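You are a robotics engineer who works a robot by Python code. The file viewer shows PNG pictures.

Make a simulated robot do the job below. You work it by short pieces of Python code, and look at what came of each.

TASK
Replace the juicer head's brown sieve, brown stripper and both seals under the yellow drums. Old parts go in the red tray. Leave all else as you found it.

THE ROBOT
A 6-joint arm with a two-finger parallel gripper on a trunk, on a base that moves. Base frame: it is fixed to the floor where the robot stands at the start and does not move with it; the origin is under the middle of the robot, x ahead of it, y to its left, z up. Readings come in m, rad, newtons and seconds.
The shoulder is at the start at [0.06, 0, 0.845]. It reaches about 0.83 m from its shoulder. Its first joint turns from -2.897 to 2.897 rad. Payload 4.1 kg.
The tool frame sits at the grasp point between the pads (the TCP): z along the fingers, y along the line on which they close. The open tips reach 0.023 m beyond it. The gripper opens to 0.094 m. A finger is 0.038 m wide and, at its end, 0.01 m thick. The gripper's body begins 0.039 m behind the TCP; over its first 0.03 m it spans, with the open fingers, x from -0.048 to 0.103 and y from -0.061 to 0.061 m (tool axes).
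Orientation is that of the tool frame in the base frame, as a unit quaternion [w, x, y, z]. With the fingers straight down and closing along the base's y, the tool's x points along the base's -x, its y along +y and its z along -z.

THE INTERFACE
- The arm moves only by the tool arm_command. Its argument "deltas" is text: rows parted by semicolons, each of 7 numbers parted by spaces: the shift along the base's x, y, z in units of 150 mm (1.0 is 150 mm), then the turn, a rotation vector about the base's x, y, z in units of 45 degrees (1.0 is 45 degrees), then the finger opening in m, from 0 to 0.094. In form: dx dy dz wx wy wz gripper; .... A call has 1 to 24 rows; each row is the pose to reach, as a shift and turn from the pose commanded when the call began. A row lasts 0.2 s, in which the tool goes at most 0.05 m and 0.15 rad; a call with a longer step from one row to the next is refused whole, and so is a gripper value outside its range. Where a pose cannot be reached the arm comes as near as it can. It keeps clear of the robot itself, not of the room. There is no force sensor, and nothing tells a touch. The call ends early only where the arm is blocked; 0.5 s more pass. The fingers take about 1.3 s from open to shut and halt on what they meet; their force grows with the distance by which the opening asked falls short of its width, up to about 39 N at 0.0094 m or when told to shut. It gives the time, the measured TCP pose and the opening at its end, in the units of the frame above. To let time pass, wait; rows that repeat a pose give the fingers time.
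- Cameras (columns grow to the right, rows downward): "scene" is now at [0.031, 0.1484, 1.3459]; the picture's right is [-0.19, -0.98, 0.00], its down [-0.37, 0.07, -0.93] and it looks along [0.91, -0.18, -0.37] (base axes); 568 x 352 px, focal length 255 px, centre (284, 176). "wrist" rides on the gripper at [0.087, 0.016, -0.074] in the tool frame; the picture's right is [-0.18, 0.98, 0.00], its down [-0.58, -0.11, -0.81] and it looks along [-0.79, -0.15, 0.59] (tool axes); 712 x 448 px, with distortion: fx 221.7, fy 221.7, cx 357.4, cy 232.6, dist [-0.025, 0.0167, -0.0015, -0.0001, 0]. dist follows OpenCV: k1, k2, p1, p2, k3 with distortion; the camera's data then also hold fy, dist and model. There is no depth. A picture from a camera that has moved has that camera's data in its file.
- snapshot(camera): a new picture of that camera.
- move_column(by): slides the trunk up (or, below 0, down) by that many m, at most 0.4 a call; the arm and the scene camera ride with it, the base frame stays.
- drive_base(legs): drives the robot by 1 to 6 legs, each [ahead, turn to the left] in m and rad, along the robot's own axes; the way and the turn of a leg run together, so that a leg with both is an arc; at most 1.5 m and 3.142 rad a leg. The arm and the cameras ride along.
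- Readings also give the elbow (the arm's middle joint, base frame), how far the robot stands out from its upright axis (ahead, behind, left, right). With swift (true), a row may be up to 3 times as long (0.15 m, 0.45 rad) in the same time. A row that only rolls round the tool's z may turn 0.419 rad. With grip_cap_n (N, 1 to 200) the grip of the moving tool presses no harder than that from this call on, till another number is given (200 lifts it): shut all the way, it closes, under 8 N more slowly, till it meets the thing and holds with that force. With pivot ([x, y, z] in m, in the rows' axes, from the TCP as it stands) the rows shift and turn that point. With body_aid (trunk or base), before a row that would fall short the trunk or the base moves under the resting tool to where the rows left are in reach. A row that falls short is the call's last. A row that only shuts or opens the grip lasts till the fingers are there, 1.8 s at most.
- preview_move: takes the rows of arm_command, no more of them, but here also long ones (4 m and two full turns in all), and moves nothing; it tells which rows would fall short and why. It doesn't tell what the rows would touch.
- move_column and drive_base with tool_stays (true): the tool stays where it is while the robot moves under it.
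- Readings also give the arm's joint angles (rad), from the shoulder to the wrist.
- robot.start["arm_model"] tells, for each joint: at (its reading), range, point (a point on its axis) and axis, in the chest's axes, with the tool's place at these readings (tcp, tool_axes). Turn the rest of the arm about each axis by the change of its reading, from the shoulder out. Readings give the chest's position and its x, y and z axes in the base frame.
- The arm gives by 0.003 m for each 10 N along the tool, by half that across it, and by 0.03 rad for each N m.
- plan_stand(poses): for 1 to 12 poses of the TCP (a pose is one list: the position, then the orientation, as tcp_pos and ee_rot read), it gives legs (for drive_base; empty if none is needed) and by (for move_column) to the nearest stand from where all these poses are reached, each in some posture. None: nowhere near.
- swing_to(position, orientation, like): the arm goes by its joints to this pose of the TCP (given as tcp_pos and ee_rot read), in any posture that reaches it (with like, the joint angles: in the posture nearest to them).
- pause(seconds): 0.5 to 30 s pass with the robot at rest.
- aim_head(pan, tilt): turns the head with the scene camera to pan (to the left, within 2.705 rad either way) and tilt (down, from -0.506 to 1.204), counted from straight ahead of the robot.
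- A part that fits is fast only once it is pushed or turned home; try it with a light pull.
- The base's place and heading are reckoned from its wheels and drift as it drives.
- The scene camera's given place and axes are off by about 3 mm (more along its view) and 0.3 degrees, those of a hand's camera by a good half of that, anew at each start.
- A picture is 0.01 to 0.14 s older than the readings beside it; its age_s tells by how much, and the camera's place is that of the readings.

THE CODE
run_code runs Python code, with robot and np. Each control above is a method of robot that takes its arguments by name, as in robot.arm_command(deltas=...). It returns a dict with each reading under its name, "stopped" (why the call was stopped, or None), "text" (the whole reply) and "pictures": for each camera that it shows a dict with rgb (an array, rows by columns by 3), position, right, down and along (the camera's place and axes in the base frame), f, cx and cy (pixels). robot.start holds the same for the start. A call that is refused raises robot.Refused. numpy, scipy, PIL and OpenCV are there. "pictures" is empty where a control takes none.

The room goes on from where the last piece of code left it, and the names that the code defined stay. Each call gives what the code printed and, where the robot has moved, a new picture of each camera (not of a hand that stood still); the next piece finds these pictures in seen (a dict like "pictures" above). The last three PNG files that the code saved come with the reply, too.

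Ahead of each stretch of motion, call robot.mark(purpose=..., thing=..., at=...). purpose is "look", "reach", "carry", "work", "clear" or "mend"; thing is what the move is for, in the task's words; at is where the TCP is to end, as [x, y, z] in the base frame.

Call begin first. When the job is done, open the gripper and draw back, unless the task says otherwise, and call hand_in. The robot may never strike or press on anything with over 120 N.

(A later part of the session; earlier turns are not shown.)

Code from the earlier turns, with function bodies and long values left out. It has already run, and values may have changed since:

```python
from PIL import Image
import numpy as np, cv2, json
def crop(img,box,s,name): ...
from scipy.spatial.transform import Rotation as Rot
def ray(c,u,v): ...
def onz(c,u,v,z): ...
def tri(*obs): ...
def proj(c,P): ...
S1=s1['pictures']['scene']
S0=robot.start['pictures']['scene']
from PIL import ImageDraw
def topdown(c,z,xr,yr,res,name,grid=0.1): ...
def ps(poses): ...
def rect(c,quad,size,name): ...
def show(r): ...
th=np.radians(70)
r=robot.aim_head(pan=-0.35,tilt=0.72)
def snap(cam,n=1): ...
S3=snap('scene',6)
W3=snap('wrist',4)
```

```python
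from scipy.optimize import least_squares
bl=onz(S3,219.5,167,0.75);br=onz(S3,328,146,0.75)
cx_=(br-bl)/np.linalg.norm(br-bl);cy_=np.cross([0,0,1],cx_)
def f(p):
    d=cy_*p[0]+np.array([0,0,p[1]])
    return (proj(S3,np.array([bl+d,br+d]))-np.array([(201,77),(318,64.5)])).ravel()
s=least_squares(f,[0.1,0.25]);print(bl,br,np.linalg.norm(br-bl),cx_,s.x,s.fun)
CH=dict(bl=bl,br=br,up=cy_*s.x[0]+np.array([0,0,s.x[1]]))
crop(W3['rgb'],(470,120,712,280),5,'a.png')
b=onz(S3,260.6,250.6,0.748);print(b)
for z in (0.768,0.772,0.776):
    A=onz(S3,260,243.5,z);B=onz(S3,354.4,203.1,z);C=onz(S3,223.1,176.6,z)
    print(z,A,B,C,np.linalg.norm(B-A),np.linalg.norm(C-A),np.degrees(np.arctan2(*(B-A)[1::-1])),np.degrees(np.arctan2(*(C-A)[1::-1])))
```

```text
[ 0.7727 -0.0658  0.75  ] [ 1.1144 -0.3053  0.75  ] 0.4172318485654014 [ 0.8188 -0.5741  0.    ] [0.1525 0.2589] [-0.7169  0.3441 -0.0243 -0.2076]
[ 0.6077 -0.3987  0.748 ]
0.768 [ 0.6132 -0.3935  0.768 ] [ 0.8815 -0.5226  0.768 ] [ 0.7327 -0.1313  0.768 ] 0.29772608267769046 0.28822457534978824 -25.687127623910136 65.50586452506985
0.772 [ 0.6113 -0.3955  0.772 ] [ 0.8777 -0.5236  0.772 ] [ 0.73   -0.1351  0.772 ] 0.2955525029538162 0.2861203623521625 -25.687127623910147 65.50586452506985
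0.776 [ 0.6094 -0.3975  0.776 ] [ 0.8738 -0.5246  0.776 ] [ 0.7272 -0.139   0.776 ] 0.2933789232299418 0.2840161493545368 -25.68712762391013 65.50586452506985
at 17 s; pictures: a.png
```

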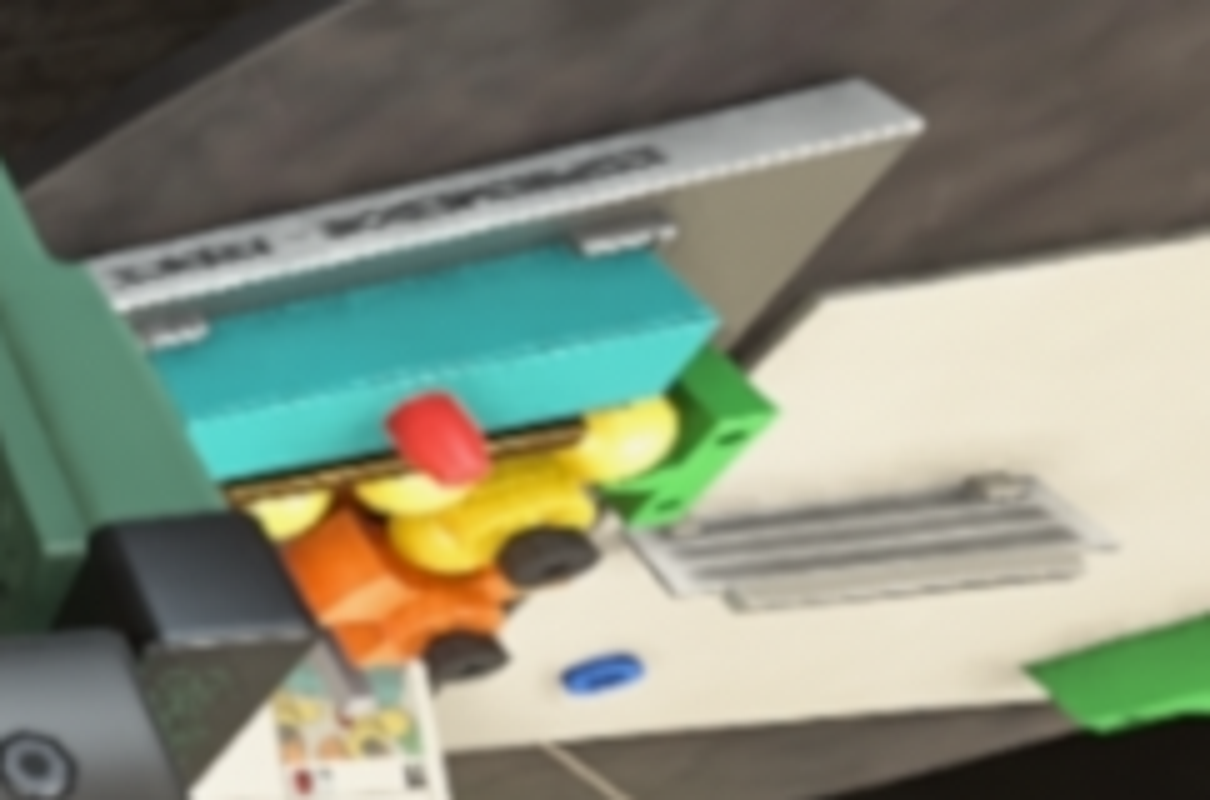

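```python
R0=np.diag([-1.,1,-1])
def Rz(a): return Rot.from_euler('z',a,degrees=True).as_matrix()
def Ry(a): return Rot.from_euler('y',a,degrees=True).as_matrix()
def Rx(a): return Rot.from_euler('x',a,degrees=True).as_matrix()
def ori(yaw,tilt=0,roll=0): return Rz(yaw)@Ry(-tilt)@Rx(roll)@R0
def q2R(q): return Rot.from_quat([q[1],q[2],q[3],q[0]]).as_matrix()
def R2q(R):
    q=Rot.from_matrix(R).as_quat(); return [q[3],q[0],q[1],q[2]]
ST={}
def sync(r):
    ST['p']=np.array(r['tcp_pos'],float);ST['R']=q2R(r['ee_rot']);ST['r']=r
sync(r);ST['g']=0.094
# camera in tool frame
Rt=ST['R'];CAM_p=Rt.T@(W3['position']-ST['p']);CAM_R=Rt.T@np.c_[W3['right'],W3['down'],W3['along']]
print(CAM_p,CAM_R)
def camat(p,R):
    c={k:W3[k] for k in ('f','fy','cx','cy','dist')}
    M=R@CAM_R;c.update(position=p+R@CAM_p,right=M[:,0],down=M[:,1],along=M[:,2]);return c
def mkrows(way,v=0.04,w=0.13,blend=0.0,ease=True):
    """way: list of (p,R,g); smooth path with rounded corners"""
    pts=[(ST['p'],ST['R'],ST['g'])]
    for p,R,g in way:
        pts.append((np.array(p,float) if p is not None else pts[-1][0],R if R is not None else pts[-1][1],g if g is not None else pts[-1][2]))
    dense=[];
    for (p0,Ra,g0),(p1,Rb,g1) in zip(pts[:-1],pts[1:]):
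        rv=Rot.from_matrix(Rb@Ra.T).as_rotvec()
        n=max(np.linalg.norm(p1-p0)/v,np.linalg.norm(rv)/w,1e-3)
        m=max(2,int(np.ceil(n*20)))
        for i in range(m):
            t=i/m;dense.append((p0+(p1-p0)*t,Rot.from_rotvec(rv*t).as_matrix()@Ra,g0+(g1-g0)*t,n/m))
    dense.append((pts[-1][0],pts[-1][1],pts[-1][2],0))
    P=np.array([d[0] for d in dense]);s=np.r_[0,np.cumsum([d[3] for d in dense[:-1]])]
    if blend>0:
        Q=P.copy();hw=blend/v
        for i in range(len(P)):
            h=min(hw,s[i],s[-1]-s[i])
            if h>1e-6:
                ss=np.linspace(s[i]-h,s[i]+h,15);Q[i]=[np.interp(ss,s,P[:,k]).mean() for k in range(3)]
        P=Q
    L=s[-1]
    if ease and L>1:
        n=int(np.ceil(L+1));wt=np.ones(n);wt[0]=wt[-1]=0.5
    else:
        n=max(1,int(np.ceil(L-1e-6)));wt=np.ones(n)
    ss=np.cumsum(wt)/wt.sum()*L
    out=[]
    for x in ss:
        i=min(np.searchsorted(s,x-1e-9),len(s)-1)
        out.append((np.array([np.interp(x,s,P[:,k]) for k in range(3)]),dense[i][1],dense[i][2]))
    out[-1]=pts[-1]
    return out
def rowtext(rows):
    t=[]
    for p,R,g in rows:
        d=(p-ST['p'])/0.15;rv=Rot.from_matrix(R@ST['R'].T).as_rotvec()/(np.pi/4)
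        t.append(' '.join('%.5f'%x for x in [*d,*rv])+' %.4f'%min(max(g,0),0.094))
    return '; '.join(t)
def send(rows,quiet=False,**kw):
    while rows:
        k=len(rows) if len(rows)<=24 else int(np.ceil(len(rows)/np.ceil(len(rows)/24)))
        part,rows=rows[:k],rows[k:]
        r=robot.arm_command(deltas=rowtext(part),**kw)
        ST['r']=r;ST['g']=part[-1][2]
        if r['stopped']:
            print('STOPPED',r['text']);sync(r);return r
        ST['p'],ST['R']=part[-1][0].copy(),part[-1][1].copy()
    if not quiet: rep(r)
    return r
def rep(r):
    e=np.array(r['tcp_pos'])-ST['p'];er=Rot.from_matrix(q2R(r['ee_rot'])@ST['R'].T).as_rotvec()
    print('t',r['time'],'tcp',np.round(r['tcp_pos'],4),'err mm',np.round(e*1000,1),'rot err deg',np.round(np.degrees(er),2),'w',r['gripper_width'],'J',r['joint angles'],'chest z',r['chest position'][2])
def go(way,v=0.04,w=0.13,blend=0.0,ease=True,**kw): return send(mkrows(way,v,w,blend,ease),**kw)
def pv(way):
    rows=[(np.array(p,float),R,0.05) for p,R in way]
    print(robot.preview_move(deltas=rowtext(rows))['text'])
cn=np.cross(cx_,CH['up']);cn/=np.linalg.norm(cn)
cc=(bl+br)/2+CH['up']*0.5
Rl=ori(60,24);camp=cc+cn*0.245+cx_*0.02
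pl=camp-Rl@CAM_p;print(pl,cn)
c=camat(pl,Rl)
im=Image.fromarray(W3['rgb']);d=ImageDraw.Draw(im)
for a in np.linspace(0,1,6): d.line([tuple(x) for x in proj(c,np.array([bl+(br-bl)*a+CH['up']*t for t in np.linspace(0,0.9,10)]))],fill=(255,0,0))
for t in (0.03,0.32,0.61,0.9): d.line([tuple(x) for x in proj(c,np.array([bl+(br-bl)*a+CH['up']*t for a in np.linspace(0,1,10)]))],fill=(255,0,0))
im.save('a.png')
pv([(pl,Rl)])
```

```text
[ 0.0851  0.0161 -0.0746] [[-0.1863 -0.5825 -0.7912]
 [ 0.9825 -0.1095 -0.1507]
 [ 0.0012 -0.8054  0.5928]]
[ 0.9505 -0.2218  0.9703] [-0.4946 -0.7055  0.5076]
would fall short: row 1 (row 1: the arm is stretched; short by 0.016 m and 0.0 rad; the last pose is in reach with the trunk moved by 0.05 m; with body_aid the robot looks for a place from which the rows are in reach)
at 17 s; pictures: scene, wrist, a.png
```

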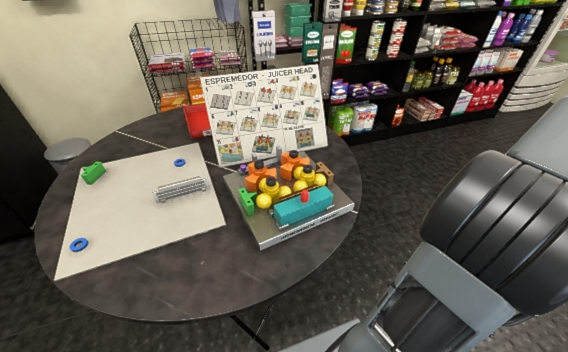

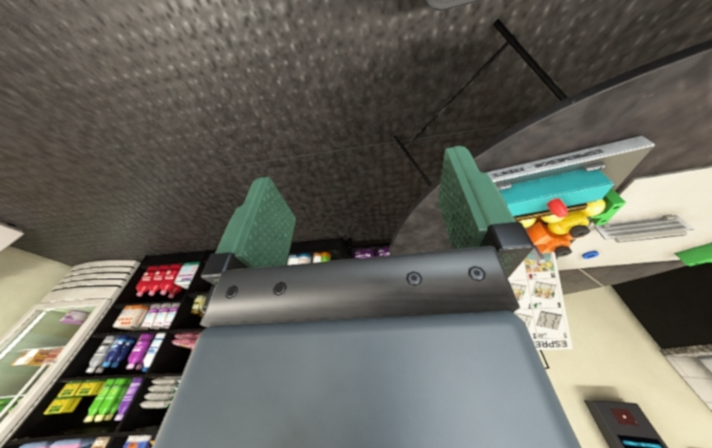

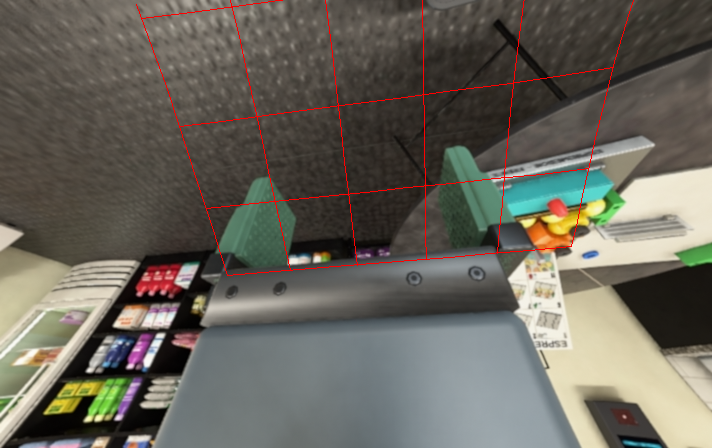

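```python
Rl=ori(58,33);camp=cc+cn*0.25+cx_*0.045+np.array([0,0,0.005])
pl=camp-Rl@CAM_p;print(pl, 'tip gap to chart',(pl+Rl[:,2]*0.023-cc)@cn)
robot.mark(purpose="look", thing="assembly chart of the juicer head", at=list(pl))
r=robot.move_column(by=0.10);sync(r);show(r)
pv([(pl,Rl)])
```

```text
[ 0.9735 -0.2388  0.9951] tip gap to chart 0.12662045855614912
t 18.9 tcp [ 0.8834 -0.8229  1.1346] q [ 0.    -0.479  0.878  0.   ] w 0.0941 base [0.4593, -0.7548, 0.997] J [1.297, 0.129, 0.0, 1.363, 0.0, 1.648, -1.297] chest z 0.9432 stopped None
every row is in reach
at 19 s; pictures: scene, wrist
```

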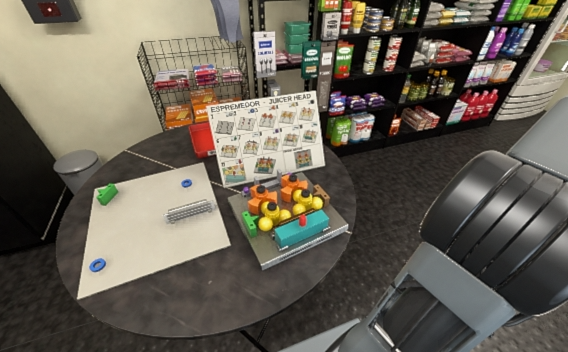

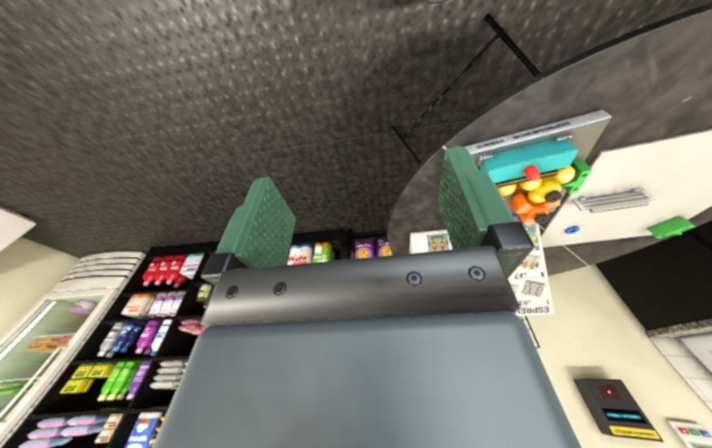

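```python
S4=snap('scene',4)
r=go([(pl,Rl,0.094)])
W5=snap('wrist',8)
q=proj(W5,np.array([bl+CH['up'],br+CH['up'],br,bl]))
def planeview(c,o,ax,ay,xr,yr,res,name=None):
    xs=np.arange(xr[0],xr[1],res);ys=np.arange(yr[1],yr[0],-res)
    X,Y=np.meshgrid(xs,ys)
    P=o+X.reshape(-1,1)*ax+Y.reshape(-1,1)*ay
    uv=proj(c,P).astype(np.float32)
    im=cv2.remap(c['rgb'],uv[:,0].reshape(X.shape),uv[:,1].reshape(X.shape),cv2.INTER_LANCZOS4)
    if name: Image.fromarray(im).save(name)
    return im
cu=CH['up']/np.linalg.norm(CH['up'])
planeview(W5,bl,cx_,cu,(-0.01,0.43),(0,0.31),0.0003,'a.png');
```

```text
t 22.9 tcp [ 0.9721 -0.2389  0.9951] err mm [-1.4 -0.1 -0. ] rot err deg [ 0.03  0.08 -0.09] w 0.0941 J [0.271, 0.737, 0.0, 0.963, 0.195, 0.894, -0.361] chest z 0.9432
at 23 s; pictures: scene, wrist, a.png
```

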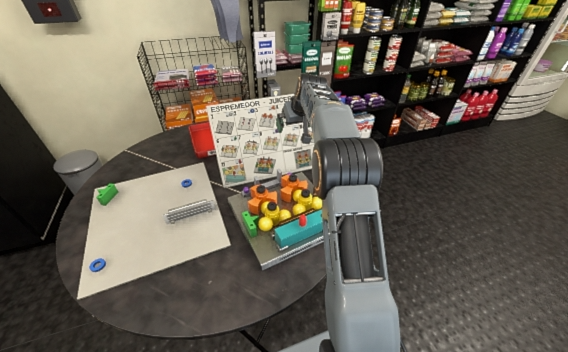

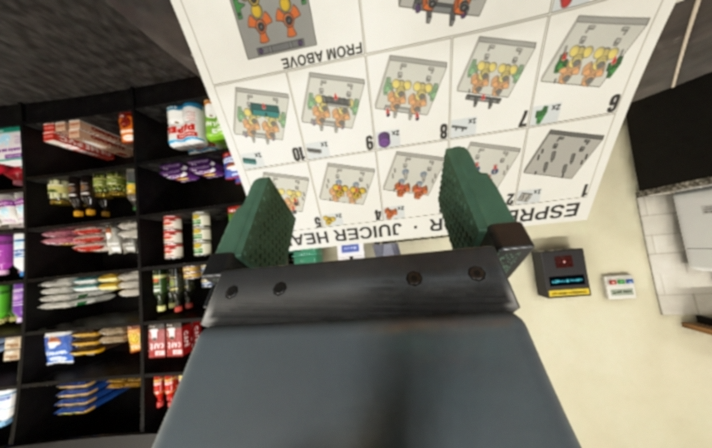

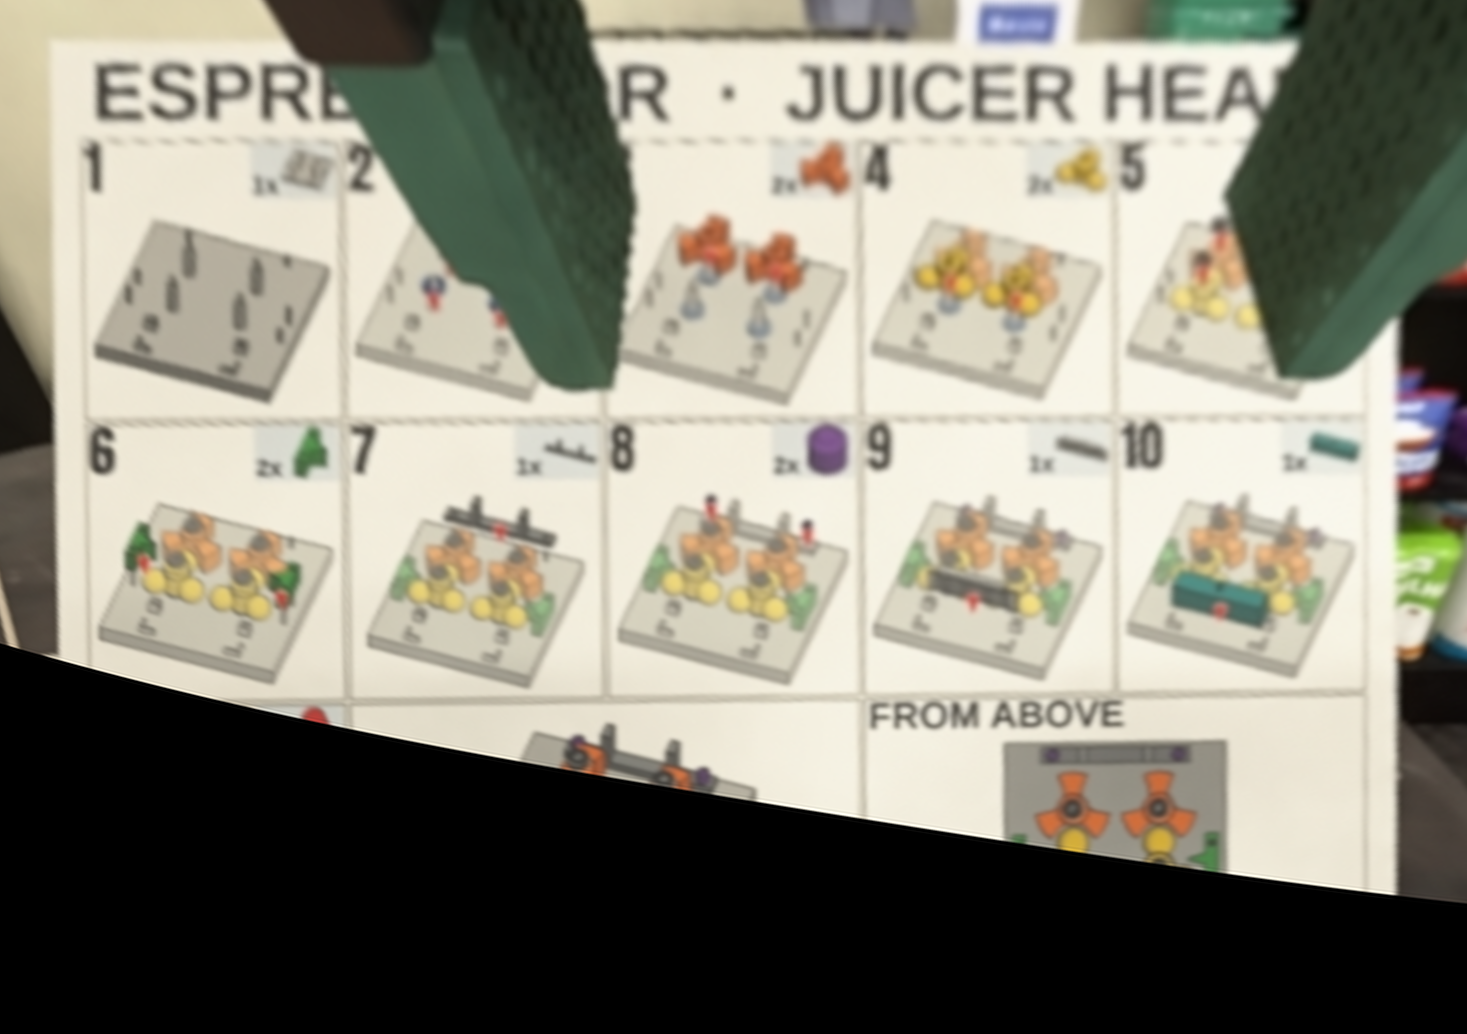

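```python
W5=snap('wrist',16)
def sharpen(im,s=6,a=1.2):
    b=cv2.GaussianBlur(im,(0,0),s);return np.clip(im.astype(float)*(1+a)-b*a,0,255).astype(np.uint8)
a=planeview(W5,bl,cx_,cu,(0.245,0.415),(0.10,0.27),0.00014);Image.fromarray(sharpen(a,9)).save('a.png')
a=planeview(W5,bl,cx_,cu,(0.01,0.18),(0.10,0.27),0.00014);Image.fromarray(sharpen(a,9)).save('b.png')
```

```text
at 23 s; pictures: a.png, b.png
```

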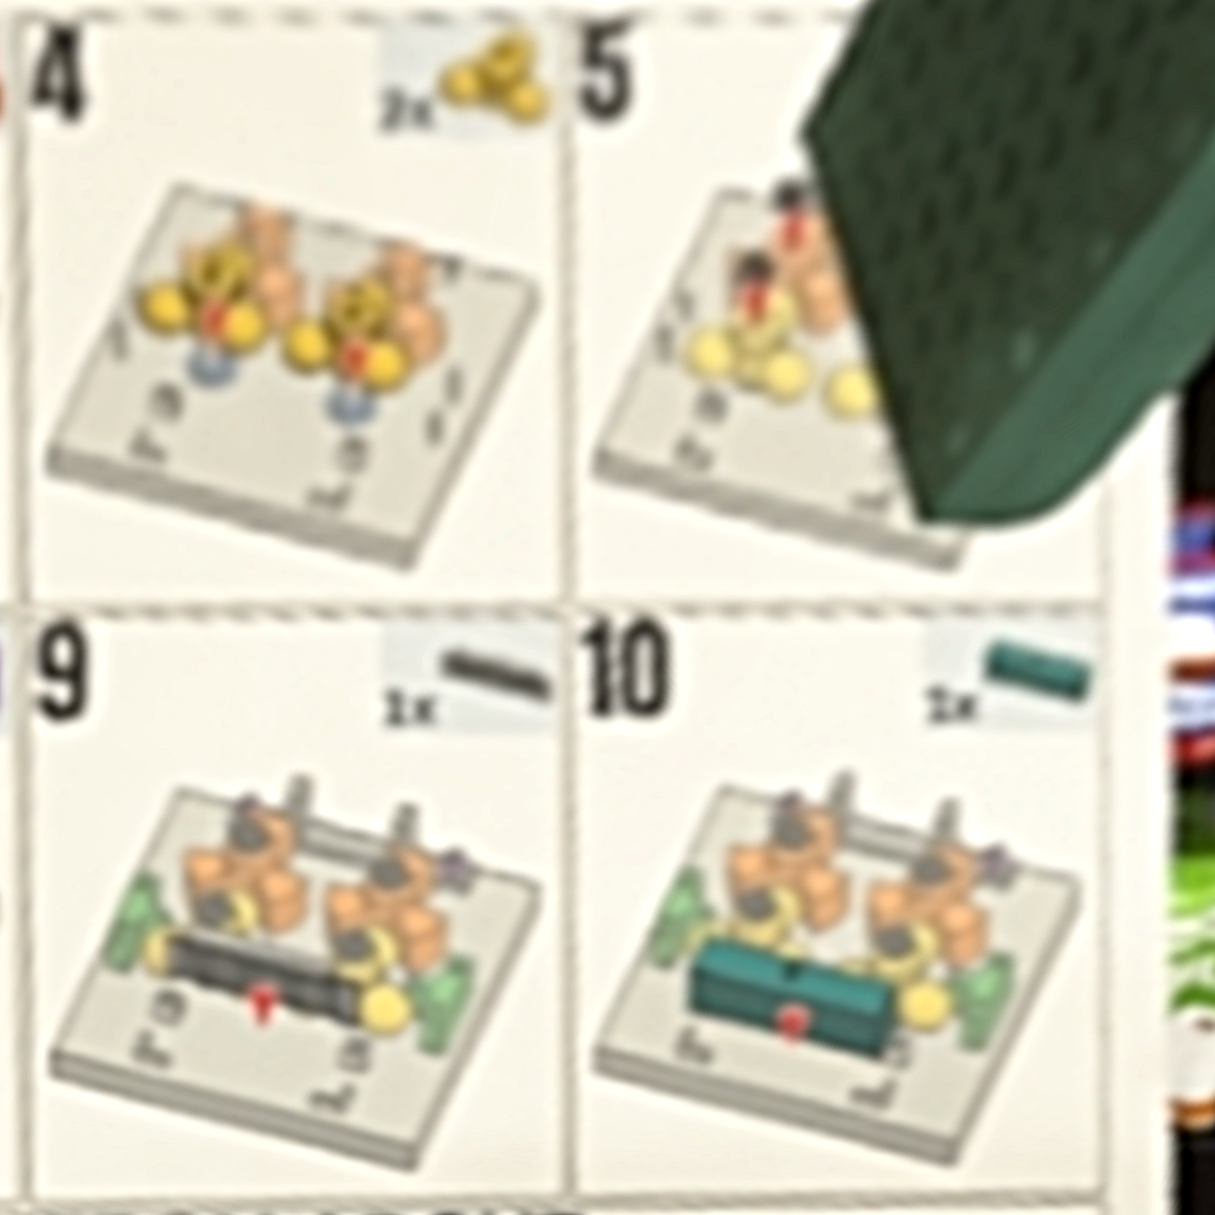

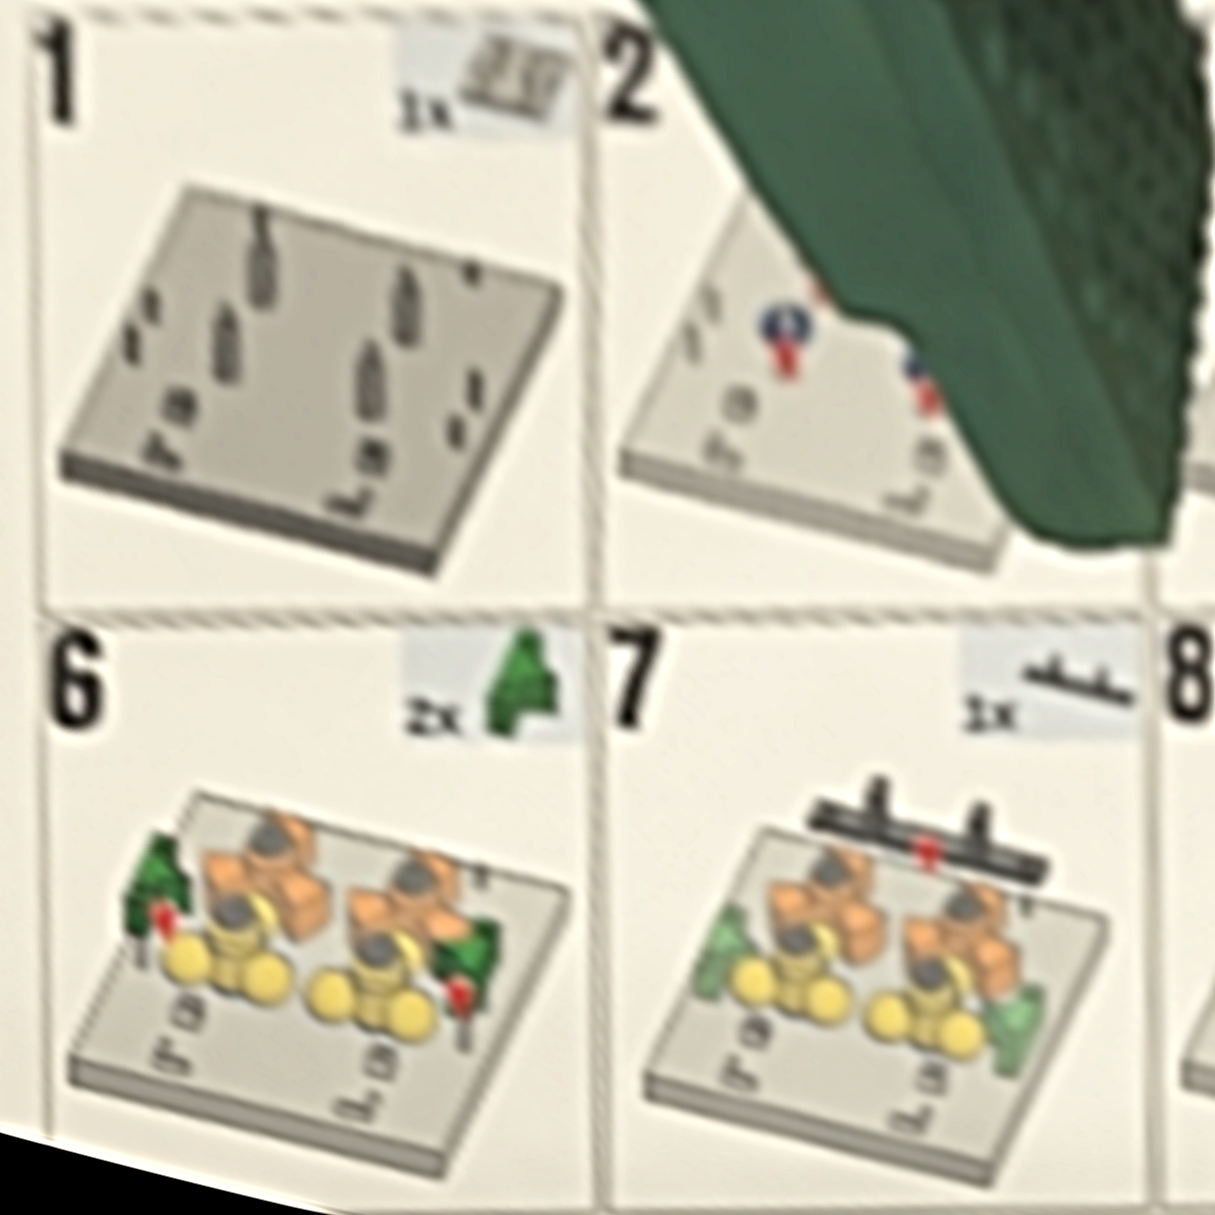

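```python
JF=dict(o=np.array([0.8056,-0.3286,0.0]),a=-25.3)
def L2W(x,y,z): return JF['o']+Rz(JF['a'])@np.array([x,y,z])
def W2L(p): return Rz(JF['a']).T@(np.array(p)-JF['o'])
def oriL(yaw,tilt=0,roll=0): return ori(JF['a']+yaw,tilt,roll)
def s3(u,v): return (S3,210+u/8-0.44,135+v/8-0.44)
def w3(u,v): return (W3,470+u/5-0.4,120+v/5-0.4)
for nm,a,b in [('plate FL top',(400,868),(925,125)),('teal FL top',(566,655),(718,320)),('knobYL',(488,358),(548,568)),('knobOL',(392,225),(465,665)),('tap top',(762,445),(455,478)),('green hole f',(309,536),(732,436)),('green hole b',(264,452),(668,504))]:
    p,e=tri(s3(*a),w3(*b));print(nm,W2L(p),np.round(e,4))
tgt=L2W(0.10,-0.065,0.975)
robot.mark(purpose="reach", thing="teal tray in front of the sieve", at=list(tgt))
pv([(tgt,oriL(180))])
r=go([(tgt,oriL(180),0.094)])
W6=snap('wrist',6)
def up(c,box,s,name,rot=True,sh=0):
    im=Image.fromarray(c['rgb']).crop(box);im=im.resize((int(im.width*s),int(im.height*s)),Image.LANCZOS)
    if sh: im=Image.fromarray(sharpen(np.array(im),s*1.0,sh))
    d=ImageDraw.Draw(im);st=20 if s>=4 else 50
    if s>=8: st=10
    for u in range((box[0]//st+1)*st,box[2],st):
        x=(u-box[0]+0.5)*s;d.line([(x,0),(x,8)],fill=(0,255,255));d.text((x+2,8),str(u),fill=(0,255,255))
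    for v in range((box[1]//st+1)*st,box[3],st):
        y=(v-box[1]+0.5)*s;d.line([(0,y),(8,y)],fill=(0,255,255));d.text((10,y-5),str(v),fill=(0,255,255))
    im.save(name)
up(W6,(130,0,470,270),4,'a.png')
```

```text
plate FL top [-0.1469 -0.1399  0.7704] [0.0007 0.0007]
teal FL top [-0.0791 -0.122   0.8183] [0.0022 0.0022]
knobYL [-0.0561 -0.0198  0.8494] [0.0003 0.0003]
knobOL [-0.0563  0.062   0.8489] [0.0013 0.0013]
tap top [ 0.0035 -0.1012  0.8519] [0.0001 0.0001]
green hole f [-0.1301 -0.0313  0.8092] [0.0002 0.0002]
green hole b [-0.1295  0.0127  0.8098] [0.0002 0.0002]
every row is in reach
t 26.4 tcp [ 0.8671 -0.4315  0.9756] err mm [-1.1 -1.4  0.6] rot err deg [ 0.03  0.11 -0.11] w 0.0941 J [0.372, 0.325, 0.0, 1.578, 0.002, 1.239, -2.072] chest z 0.9432
at 26 s; pictures: scene, wrist, a.png
```

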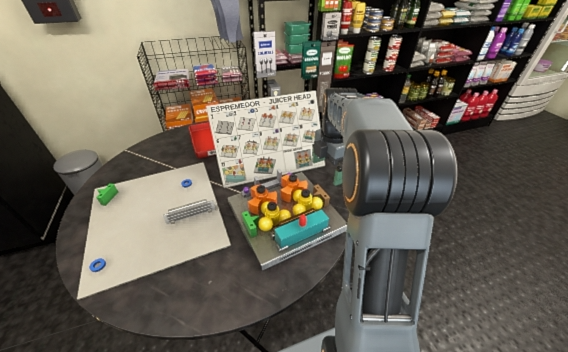

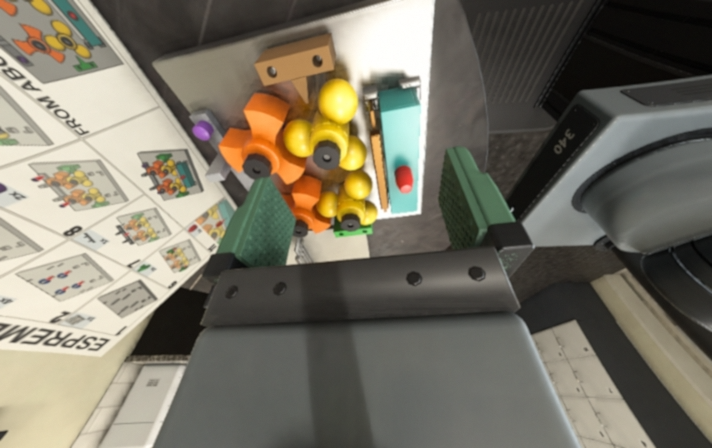

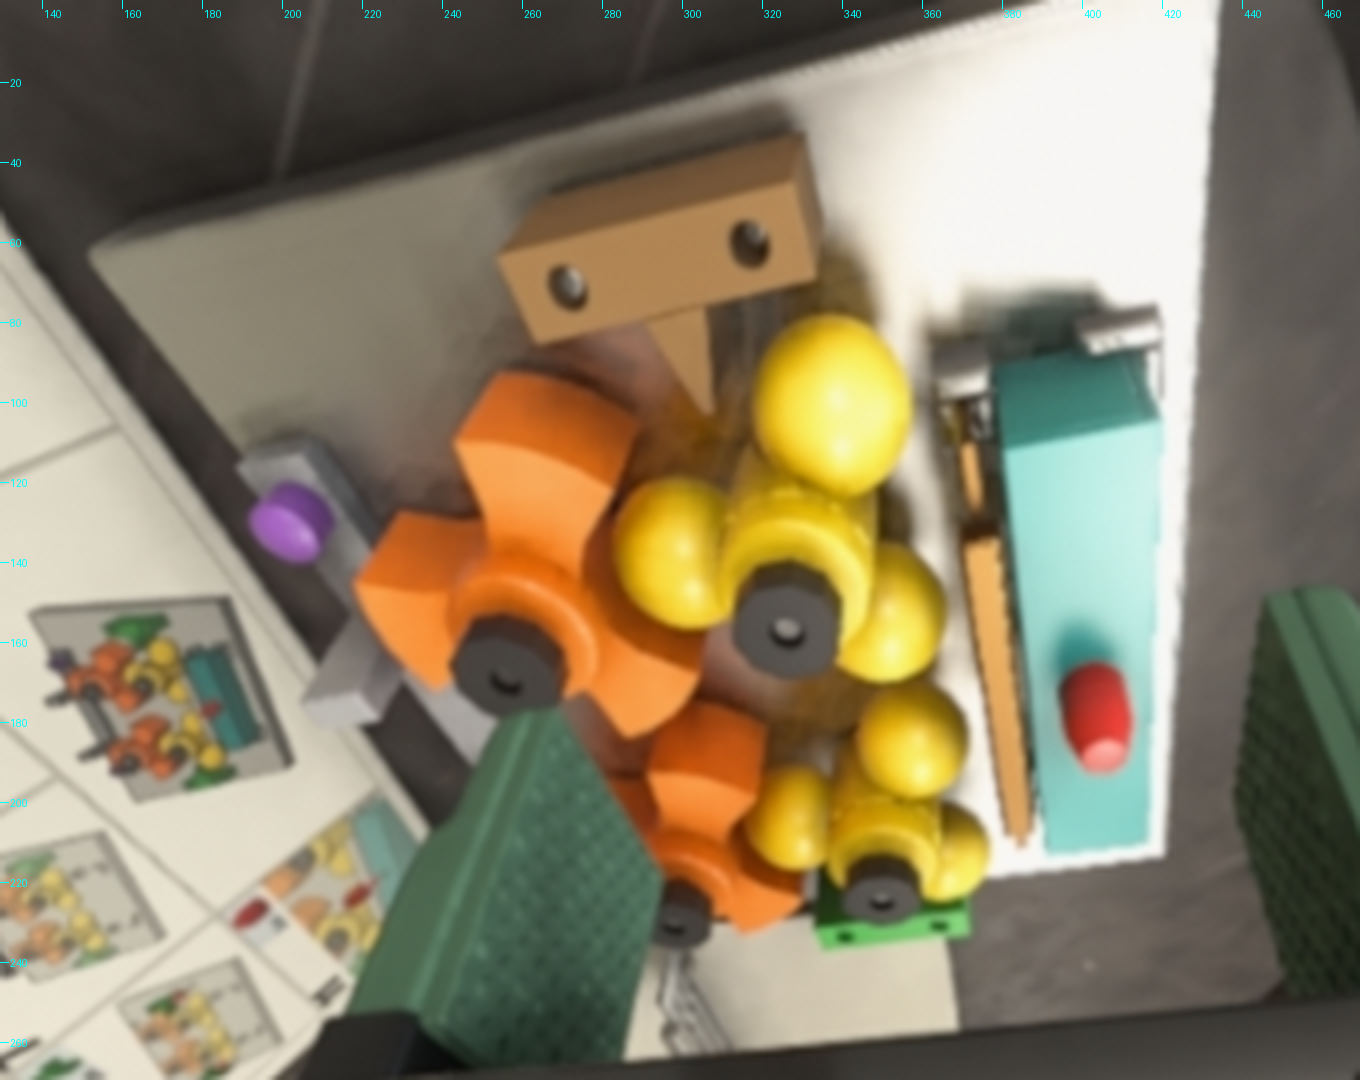

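```python
def w6(u,v): return (W6,130+u/4-0.375,v/4-0.375)
F={
 'knobYR':[w6(788,629),s3(787,262)],
 'knobOR':[w6(507,683),s3(671,143)],
 'knobYL':[w6(882,901),s3(488,358),w3(548,568)],
 'knobOL':[w6(675,924),s3(392,225),w3(465,665)],
 'tap':[w6(1104,755),s3(762,445),w3(455,478)],
 'brown hole f':[w6(750,244),s3(952,302)],
 'brown hole b':[w6(567,287),s3(888,237)],
 'green hole f':[w6(939,926),s3(309,536),w3(732,436)],
 'green hole b':[w6(845,936),s3(264,452),w3(668,504)],
 'teal FR':[w6(1160,415),s3(985,473)],
 'teal BR':[w6(1003,450),s3(922,408)],
 'teal FL':[w6(1148,843),s3(566,655),w3(718,320)],
 'teal BL':[w6(1046,855),s3(511,565)],
 'sieve top R':[w6(980,540),s3(860,410)],
 'sieve top L':[w6(1019,843),s3(548,522),w3(583,430)],
 'plate FL':[w6(1165,856),s3(400,868),w3(925,125)],
 'plate BR':[w6(88,258),s3(752,132)],
}
for k,o in F.items():
    p,e=tri(*o);print(k,np.round(W2L(p)*1000,1),np.round(np.array(e)*1000,1))
up(W6,(350,70,430,220),8,'a.png',sh=0.8)
up(S3,(145,168,215,212),16,'b.png',sh=0.5)
up(W3,(595,208,700,250),12,'c.png',sh=0.5)
```

```text
knobYR [ 58.6 -26.1 853.8] [0.9 0.9]
knobOR [ 56.8  54.2 854.6] [0.2 0.2]
knobYL [-56.4 -23.5 852.2] [2.1 1.3 2.7]
knobOL [-56.6  56.7 851.9] [2.5 2.5 3.1]
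tap [   2.6 -103.5  854.5] [2.2 0.6 2.5]
brown hole f [128.4 -35.7 814.5] [1.2 1.2]
brown hole b [128.6   7.5 815.5] [0.9 0.9]
green hole f [-130.1  -33.7  811.5] [1.6 0.7 2. ]
green hole b [-129.4    9.9  812. ] [1.5 0.9 1.9]
teal FR [  79.4 -123.3  823.4] [0.7 0.7]
teal BR [ 78.7 -85.8 823.3] [1.5 1.5]
teal FL [ -79.5 -123.6  820.5] [1.7 2.4 2.9]
teal BL [-80.2 -85.2 821.7] [0.2 0.2]
sieve top R [ 57.6 -77.6 825.2] [2. 2.]
sieve top L [-61.6 -75.4 825.3] [3.8 1.3 3.6]
plate FL [-147.1 -141.1  772.4] [1.6 0.9 1.7]
plate BR [146.5 137.3 778.4] [1.6 1.6]
at 26 s; pictures: a.png, b.png, c.png
```

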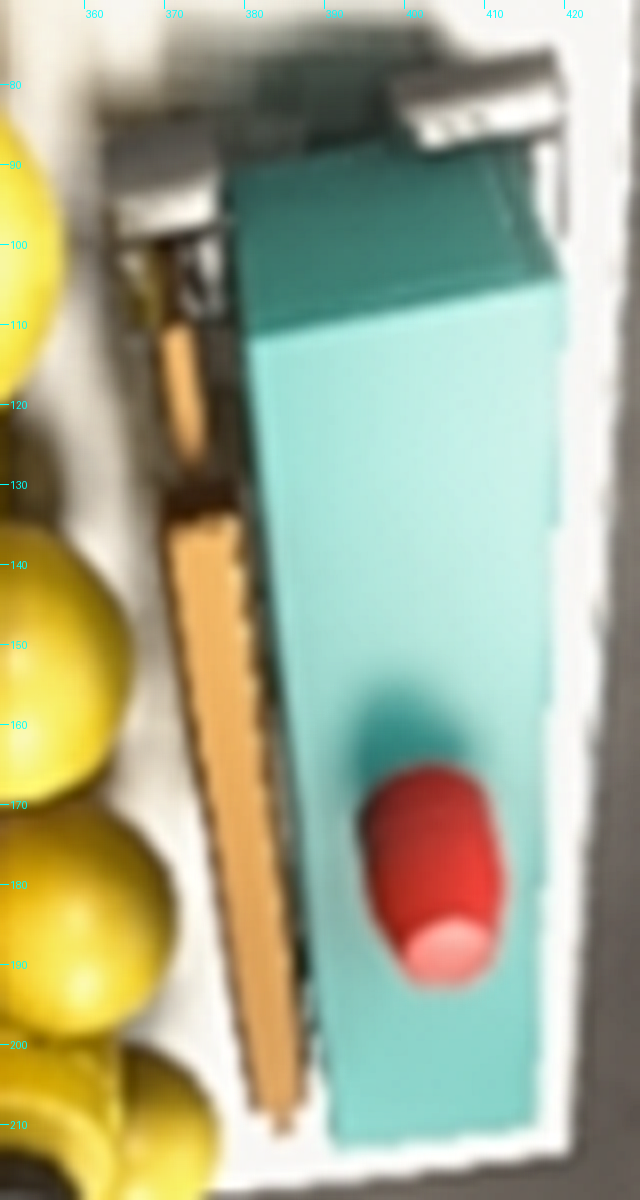

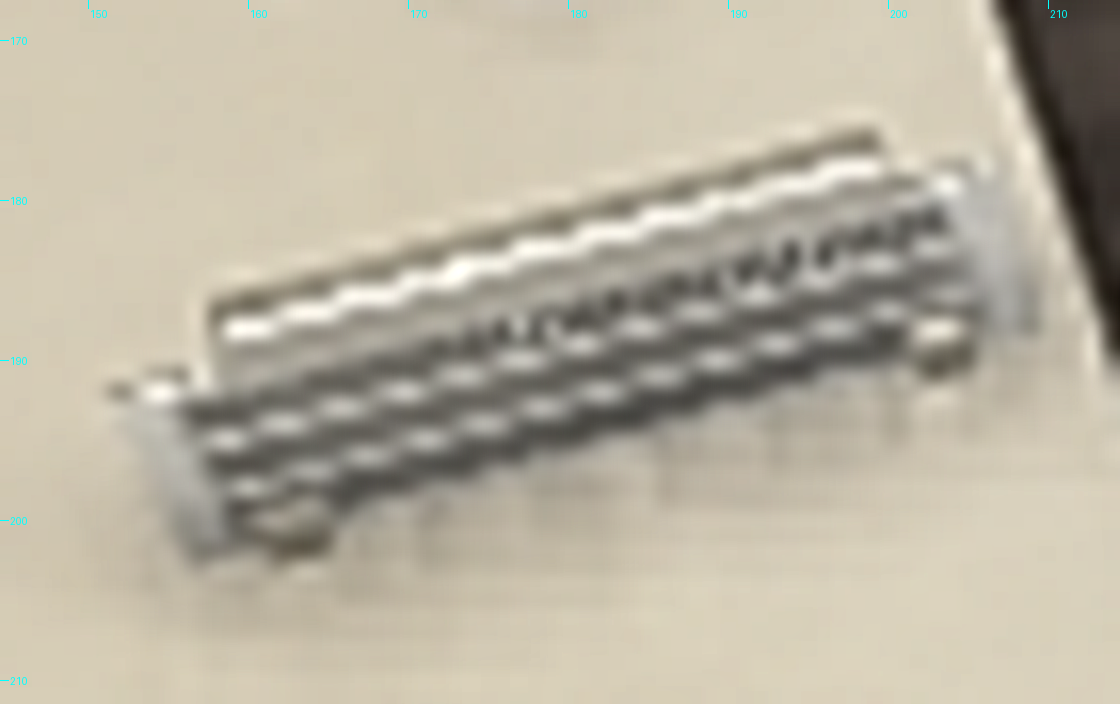

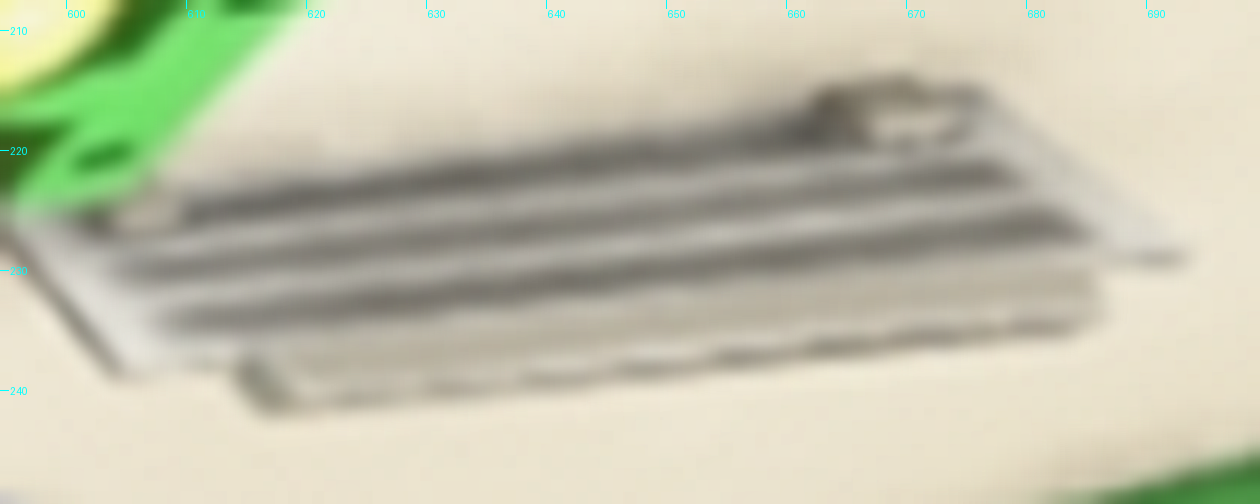

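```python
def locview(c,z,xr,yr,res,name,grid=0.01,sh=0):
    Rj=Rz(JF['a']);im=planeview(c,L2W(0,0,z),Rj[:,0],Rj[:,1],xr,yr,res)
    if sh: im=sharpen(im,sh[0],sh[1])
    im=Image.fromarray(im);d=ImageDraw.Draw(im)
    for x in np.arange(np.ceil(xr[0]/grid)*grid,xr[1],grid):
        u=(x-xr[0])/res;d.line([(u,0),(u,10)],fill=(0,255,255));d.text((u+2,10),'%d'%round(x*1000),fill=(0,255,255))
        for y in np.arange(np.ceil(yr[0]/grid)*grid,yr[1],grid):
            v=(yr[1]-y)/res;d.ellipse([u-1,v-1,u+1,v+1],fill=(255,0,255))
    for y in np.arange(np.ceil(yr[0]/grid)*grid,yr[1],grid):
        v=(yr[1]-y)/res;d.line([(0,v),(10,v)],fill=(0,255,255));d.text((12,v-5),'%d'%round(y*1000),fill=(0,255,255))
    im.save(name)
print(W2L(W6['position']))
locview(W6,0.823,(-0.12,0.13),(-0.14,-0.02),0.00018,'a.png')
def b16(u,v): return (S3,145+u/16-0.47,168+v/16-0.47)
def c12(u,v): return (W3,595+u/12-0.46,208+v/12-0.46)
for k,o in {'bar top L':[b16(215,310),c12(1095,325)],'bar top R':[b16(878,140),c12(275,410)],'frame top L':[b16(112,392),c12(1185,258)],'frame top R':[b16(990,172),c12(118,375)],'frame bot L':[b16(190,560),c12(985,92)]}.items():
    p,e=tri(*o);print(k,np.round(W2L(p)*1000,1),np.round(np.array(e)*1000,1))
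Rj=Rz(JF['a'])
ims=[planeview(c,L2W(0,-0.080,0),Rj[:,0],np.array([0,0,1.]),(-0.12,0.12),(0.79,0.87),0.0002) for c in (S3,S4,W3)]
Image.fromarray(np.vstack(ims)).save('b.png')
```

```text
[ 0.1874 -0.0817  1.0502]
bar top L [-339.5  151.4  800.9] [1. 1.]
bar top R [-220.8  144.8  799.6] [0.4 0.4]
frame top L [-361.   154.2  787.6] [0.9 0.9]
frame top R [-202.2  143.6  786.1] [0.7 0.7]
frame bot L [-360.9  151.7  745.7] [0.4 0.4]
at 26 s; pictures: a.png, b.png
```

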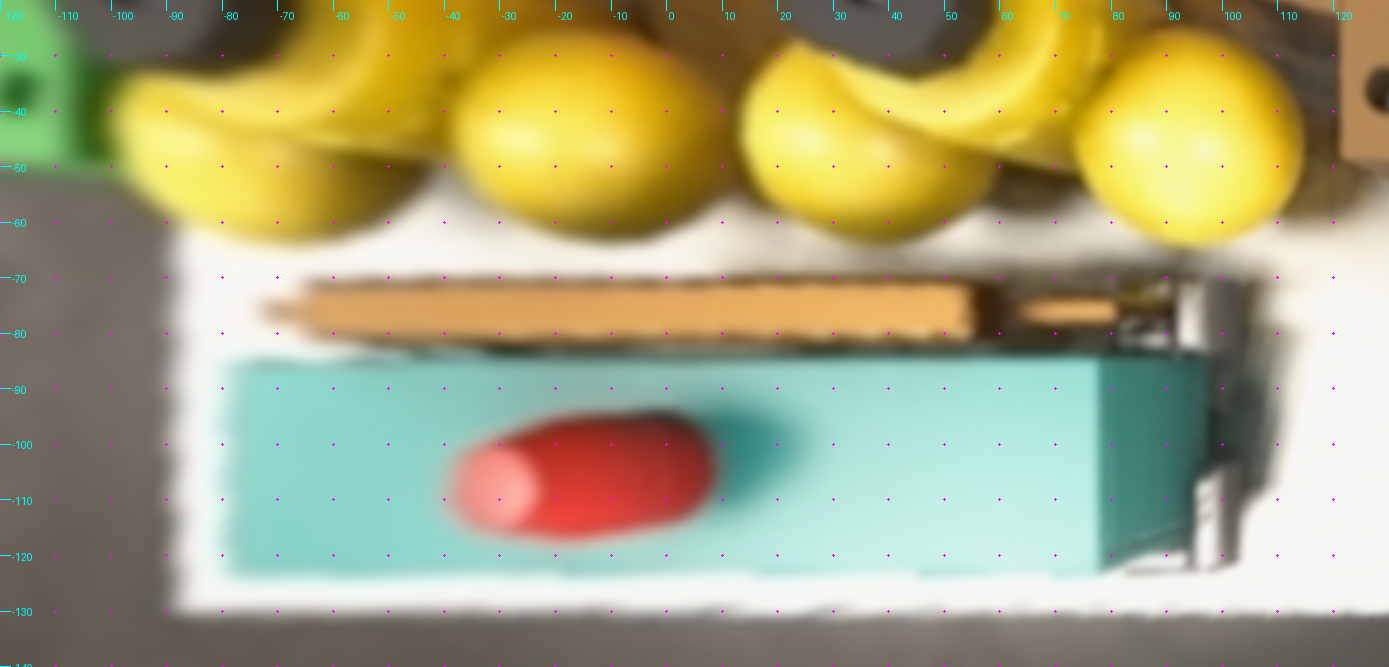

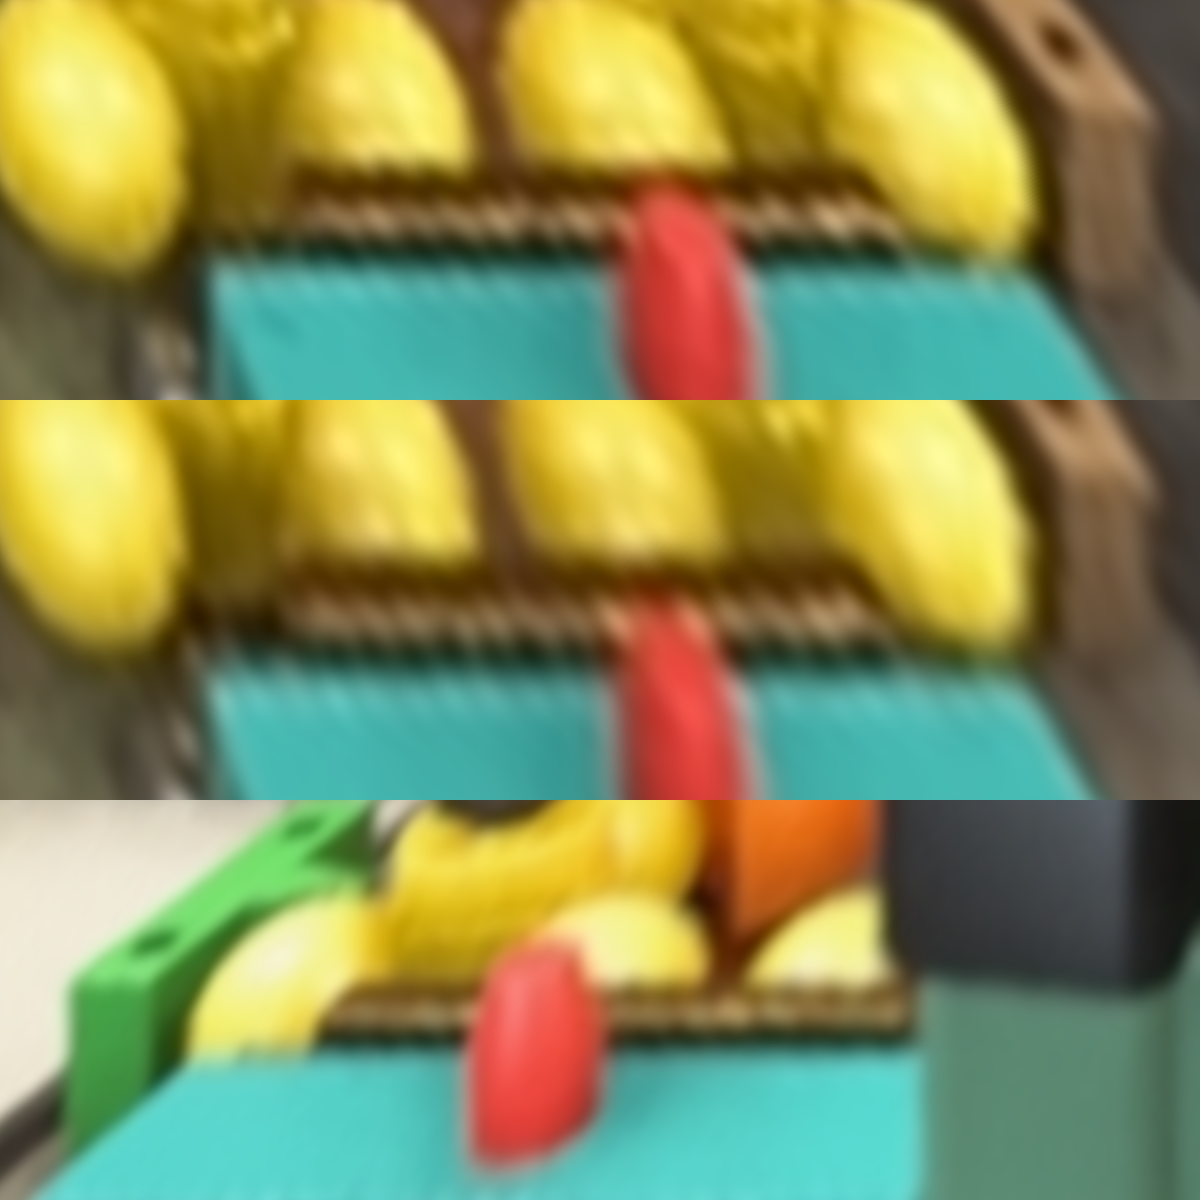

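```python
LOG=[]
def wsnap(n=6):
    c=snap('wrist',n);r=ST['r']
    c['pc']=ST['p'].copy();c['Rc']=ST['R'].copy();c['pm']=np.array(r['tcp_pos']);c['Rm']=q2R(r['ee_rot']);c['g']=r['gripper_width'];c['base']=r['robot x, y, heading'];c['J']=r['joint angles']
    LOG.append(c);return c
W6=wsnap(6)
tgt=L2W(0.032,-0.076,0.89)
robot.mark(purpose="reach", thing="brown sieve", at=list(L2W(0.032,-0.076,0.847)))
r=go([(tgt,oriL(180),0.022)],v=0.025)
W7=wsnap(6)
up(W7,(200,0,520,270),4,'a.png')
locview(W7,0.823,(-0.12,0.13),(-0.14,-0.02),0.00018,'b.png')
S7=snap('scene',4);up(S7,(240,140,360,270),8,'c.png')
print(r['text'])
```

```text
t 28.1 tcp [ 0.8016 -0.4114  0.891 ] err mm [-0.5 -0.4  1. ] rot err deg [-0.11  0.03  0.12] w 0.0216 J [0.243, 0.305, 0.0, 1.878, -0.002, 0.96, -1.944] chest z 0.9432
time: 28.1
tcp_pos: [0.8016, -0.4114, 0.891]
ee_rot: [0.001, 0.976, -0.218, 0.0]
gripper_width: 0.0216
joint angles: [0.243, 0.305, 0.0, 1.878, -0.002, 0.96, -1.944]
elbow: [0.5854, -0.6154, 1.232]
joints allow a turn about the tool's z of: [4.887, -1.047]
trunk travel left (down, up): [-0.375, 0.215]
robot x, y, heading: [0.4593, -0.7548, 0.997]
stands out: [0.523, 0.257, 0.271, 0.268]
chest position: [0.4599, -0.7546, 0.9432]
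chest axes: [[0.5419, 0.8405, 0.0], [-0.8405, 0.5419, 0.0], [0.0, 0.0, 1.0]]
head pan, tilt: [-0.353, 0.719]
at 28 s; pictures: scene, wrist, a.png, b.png, c.png
```

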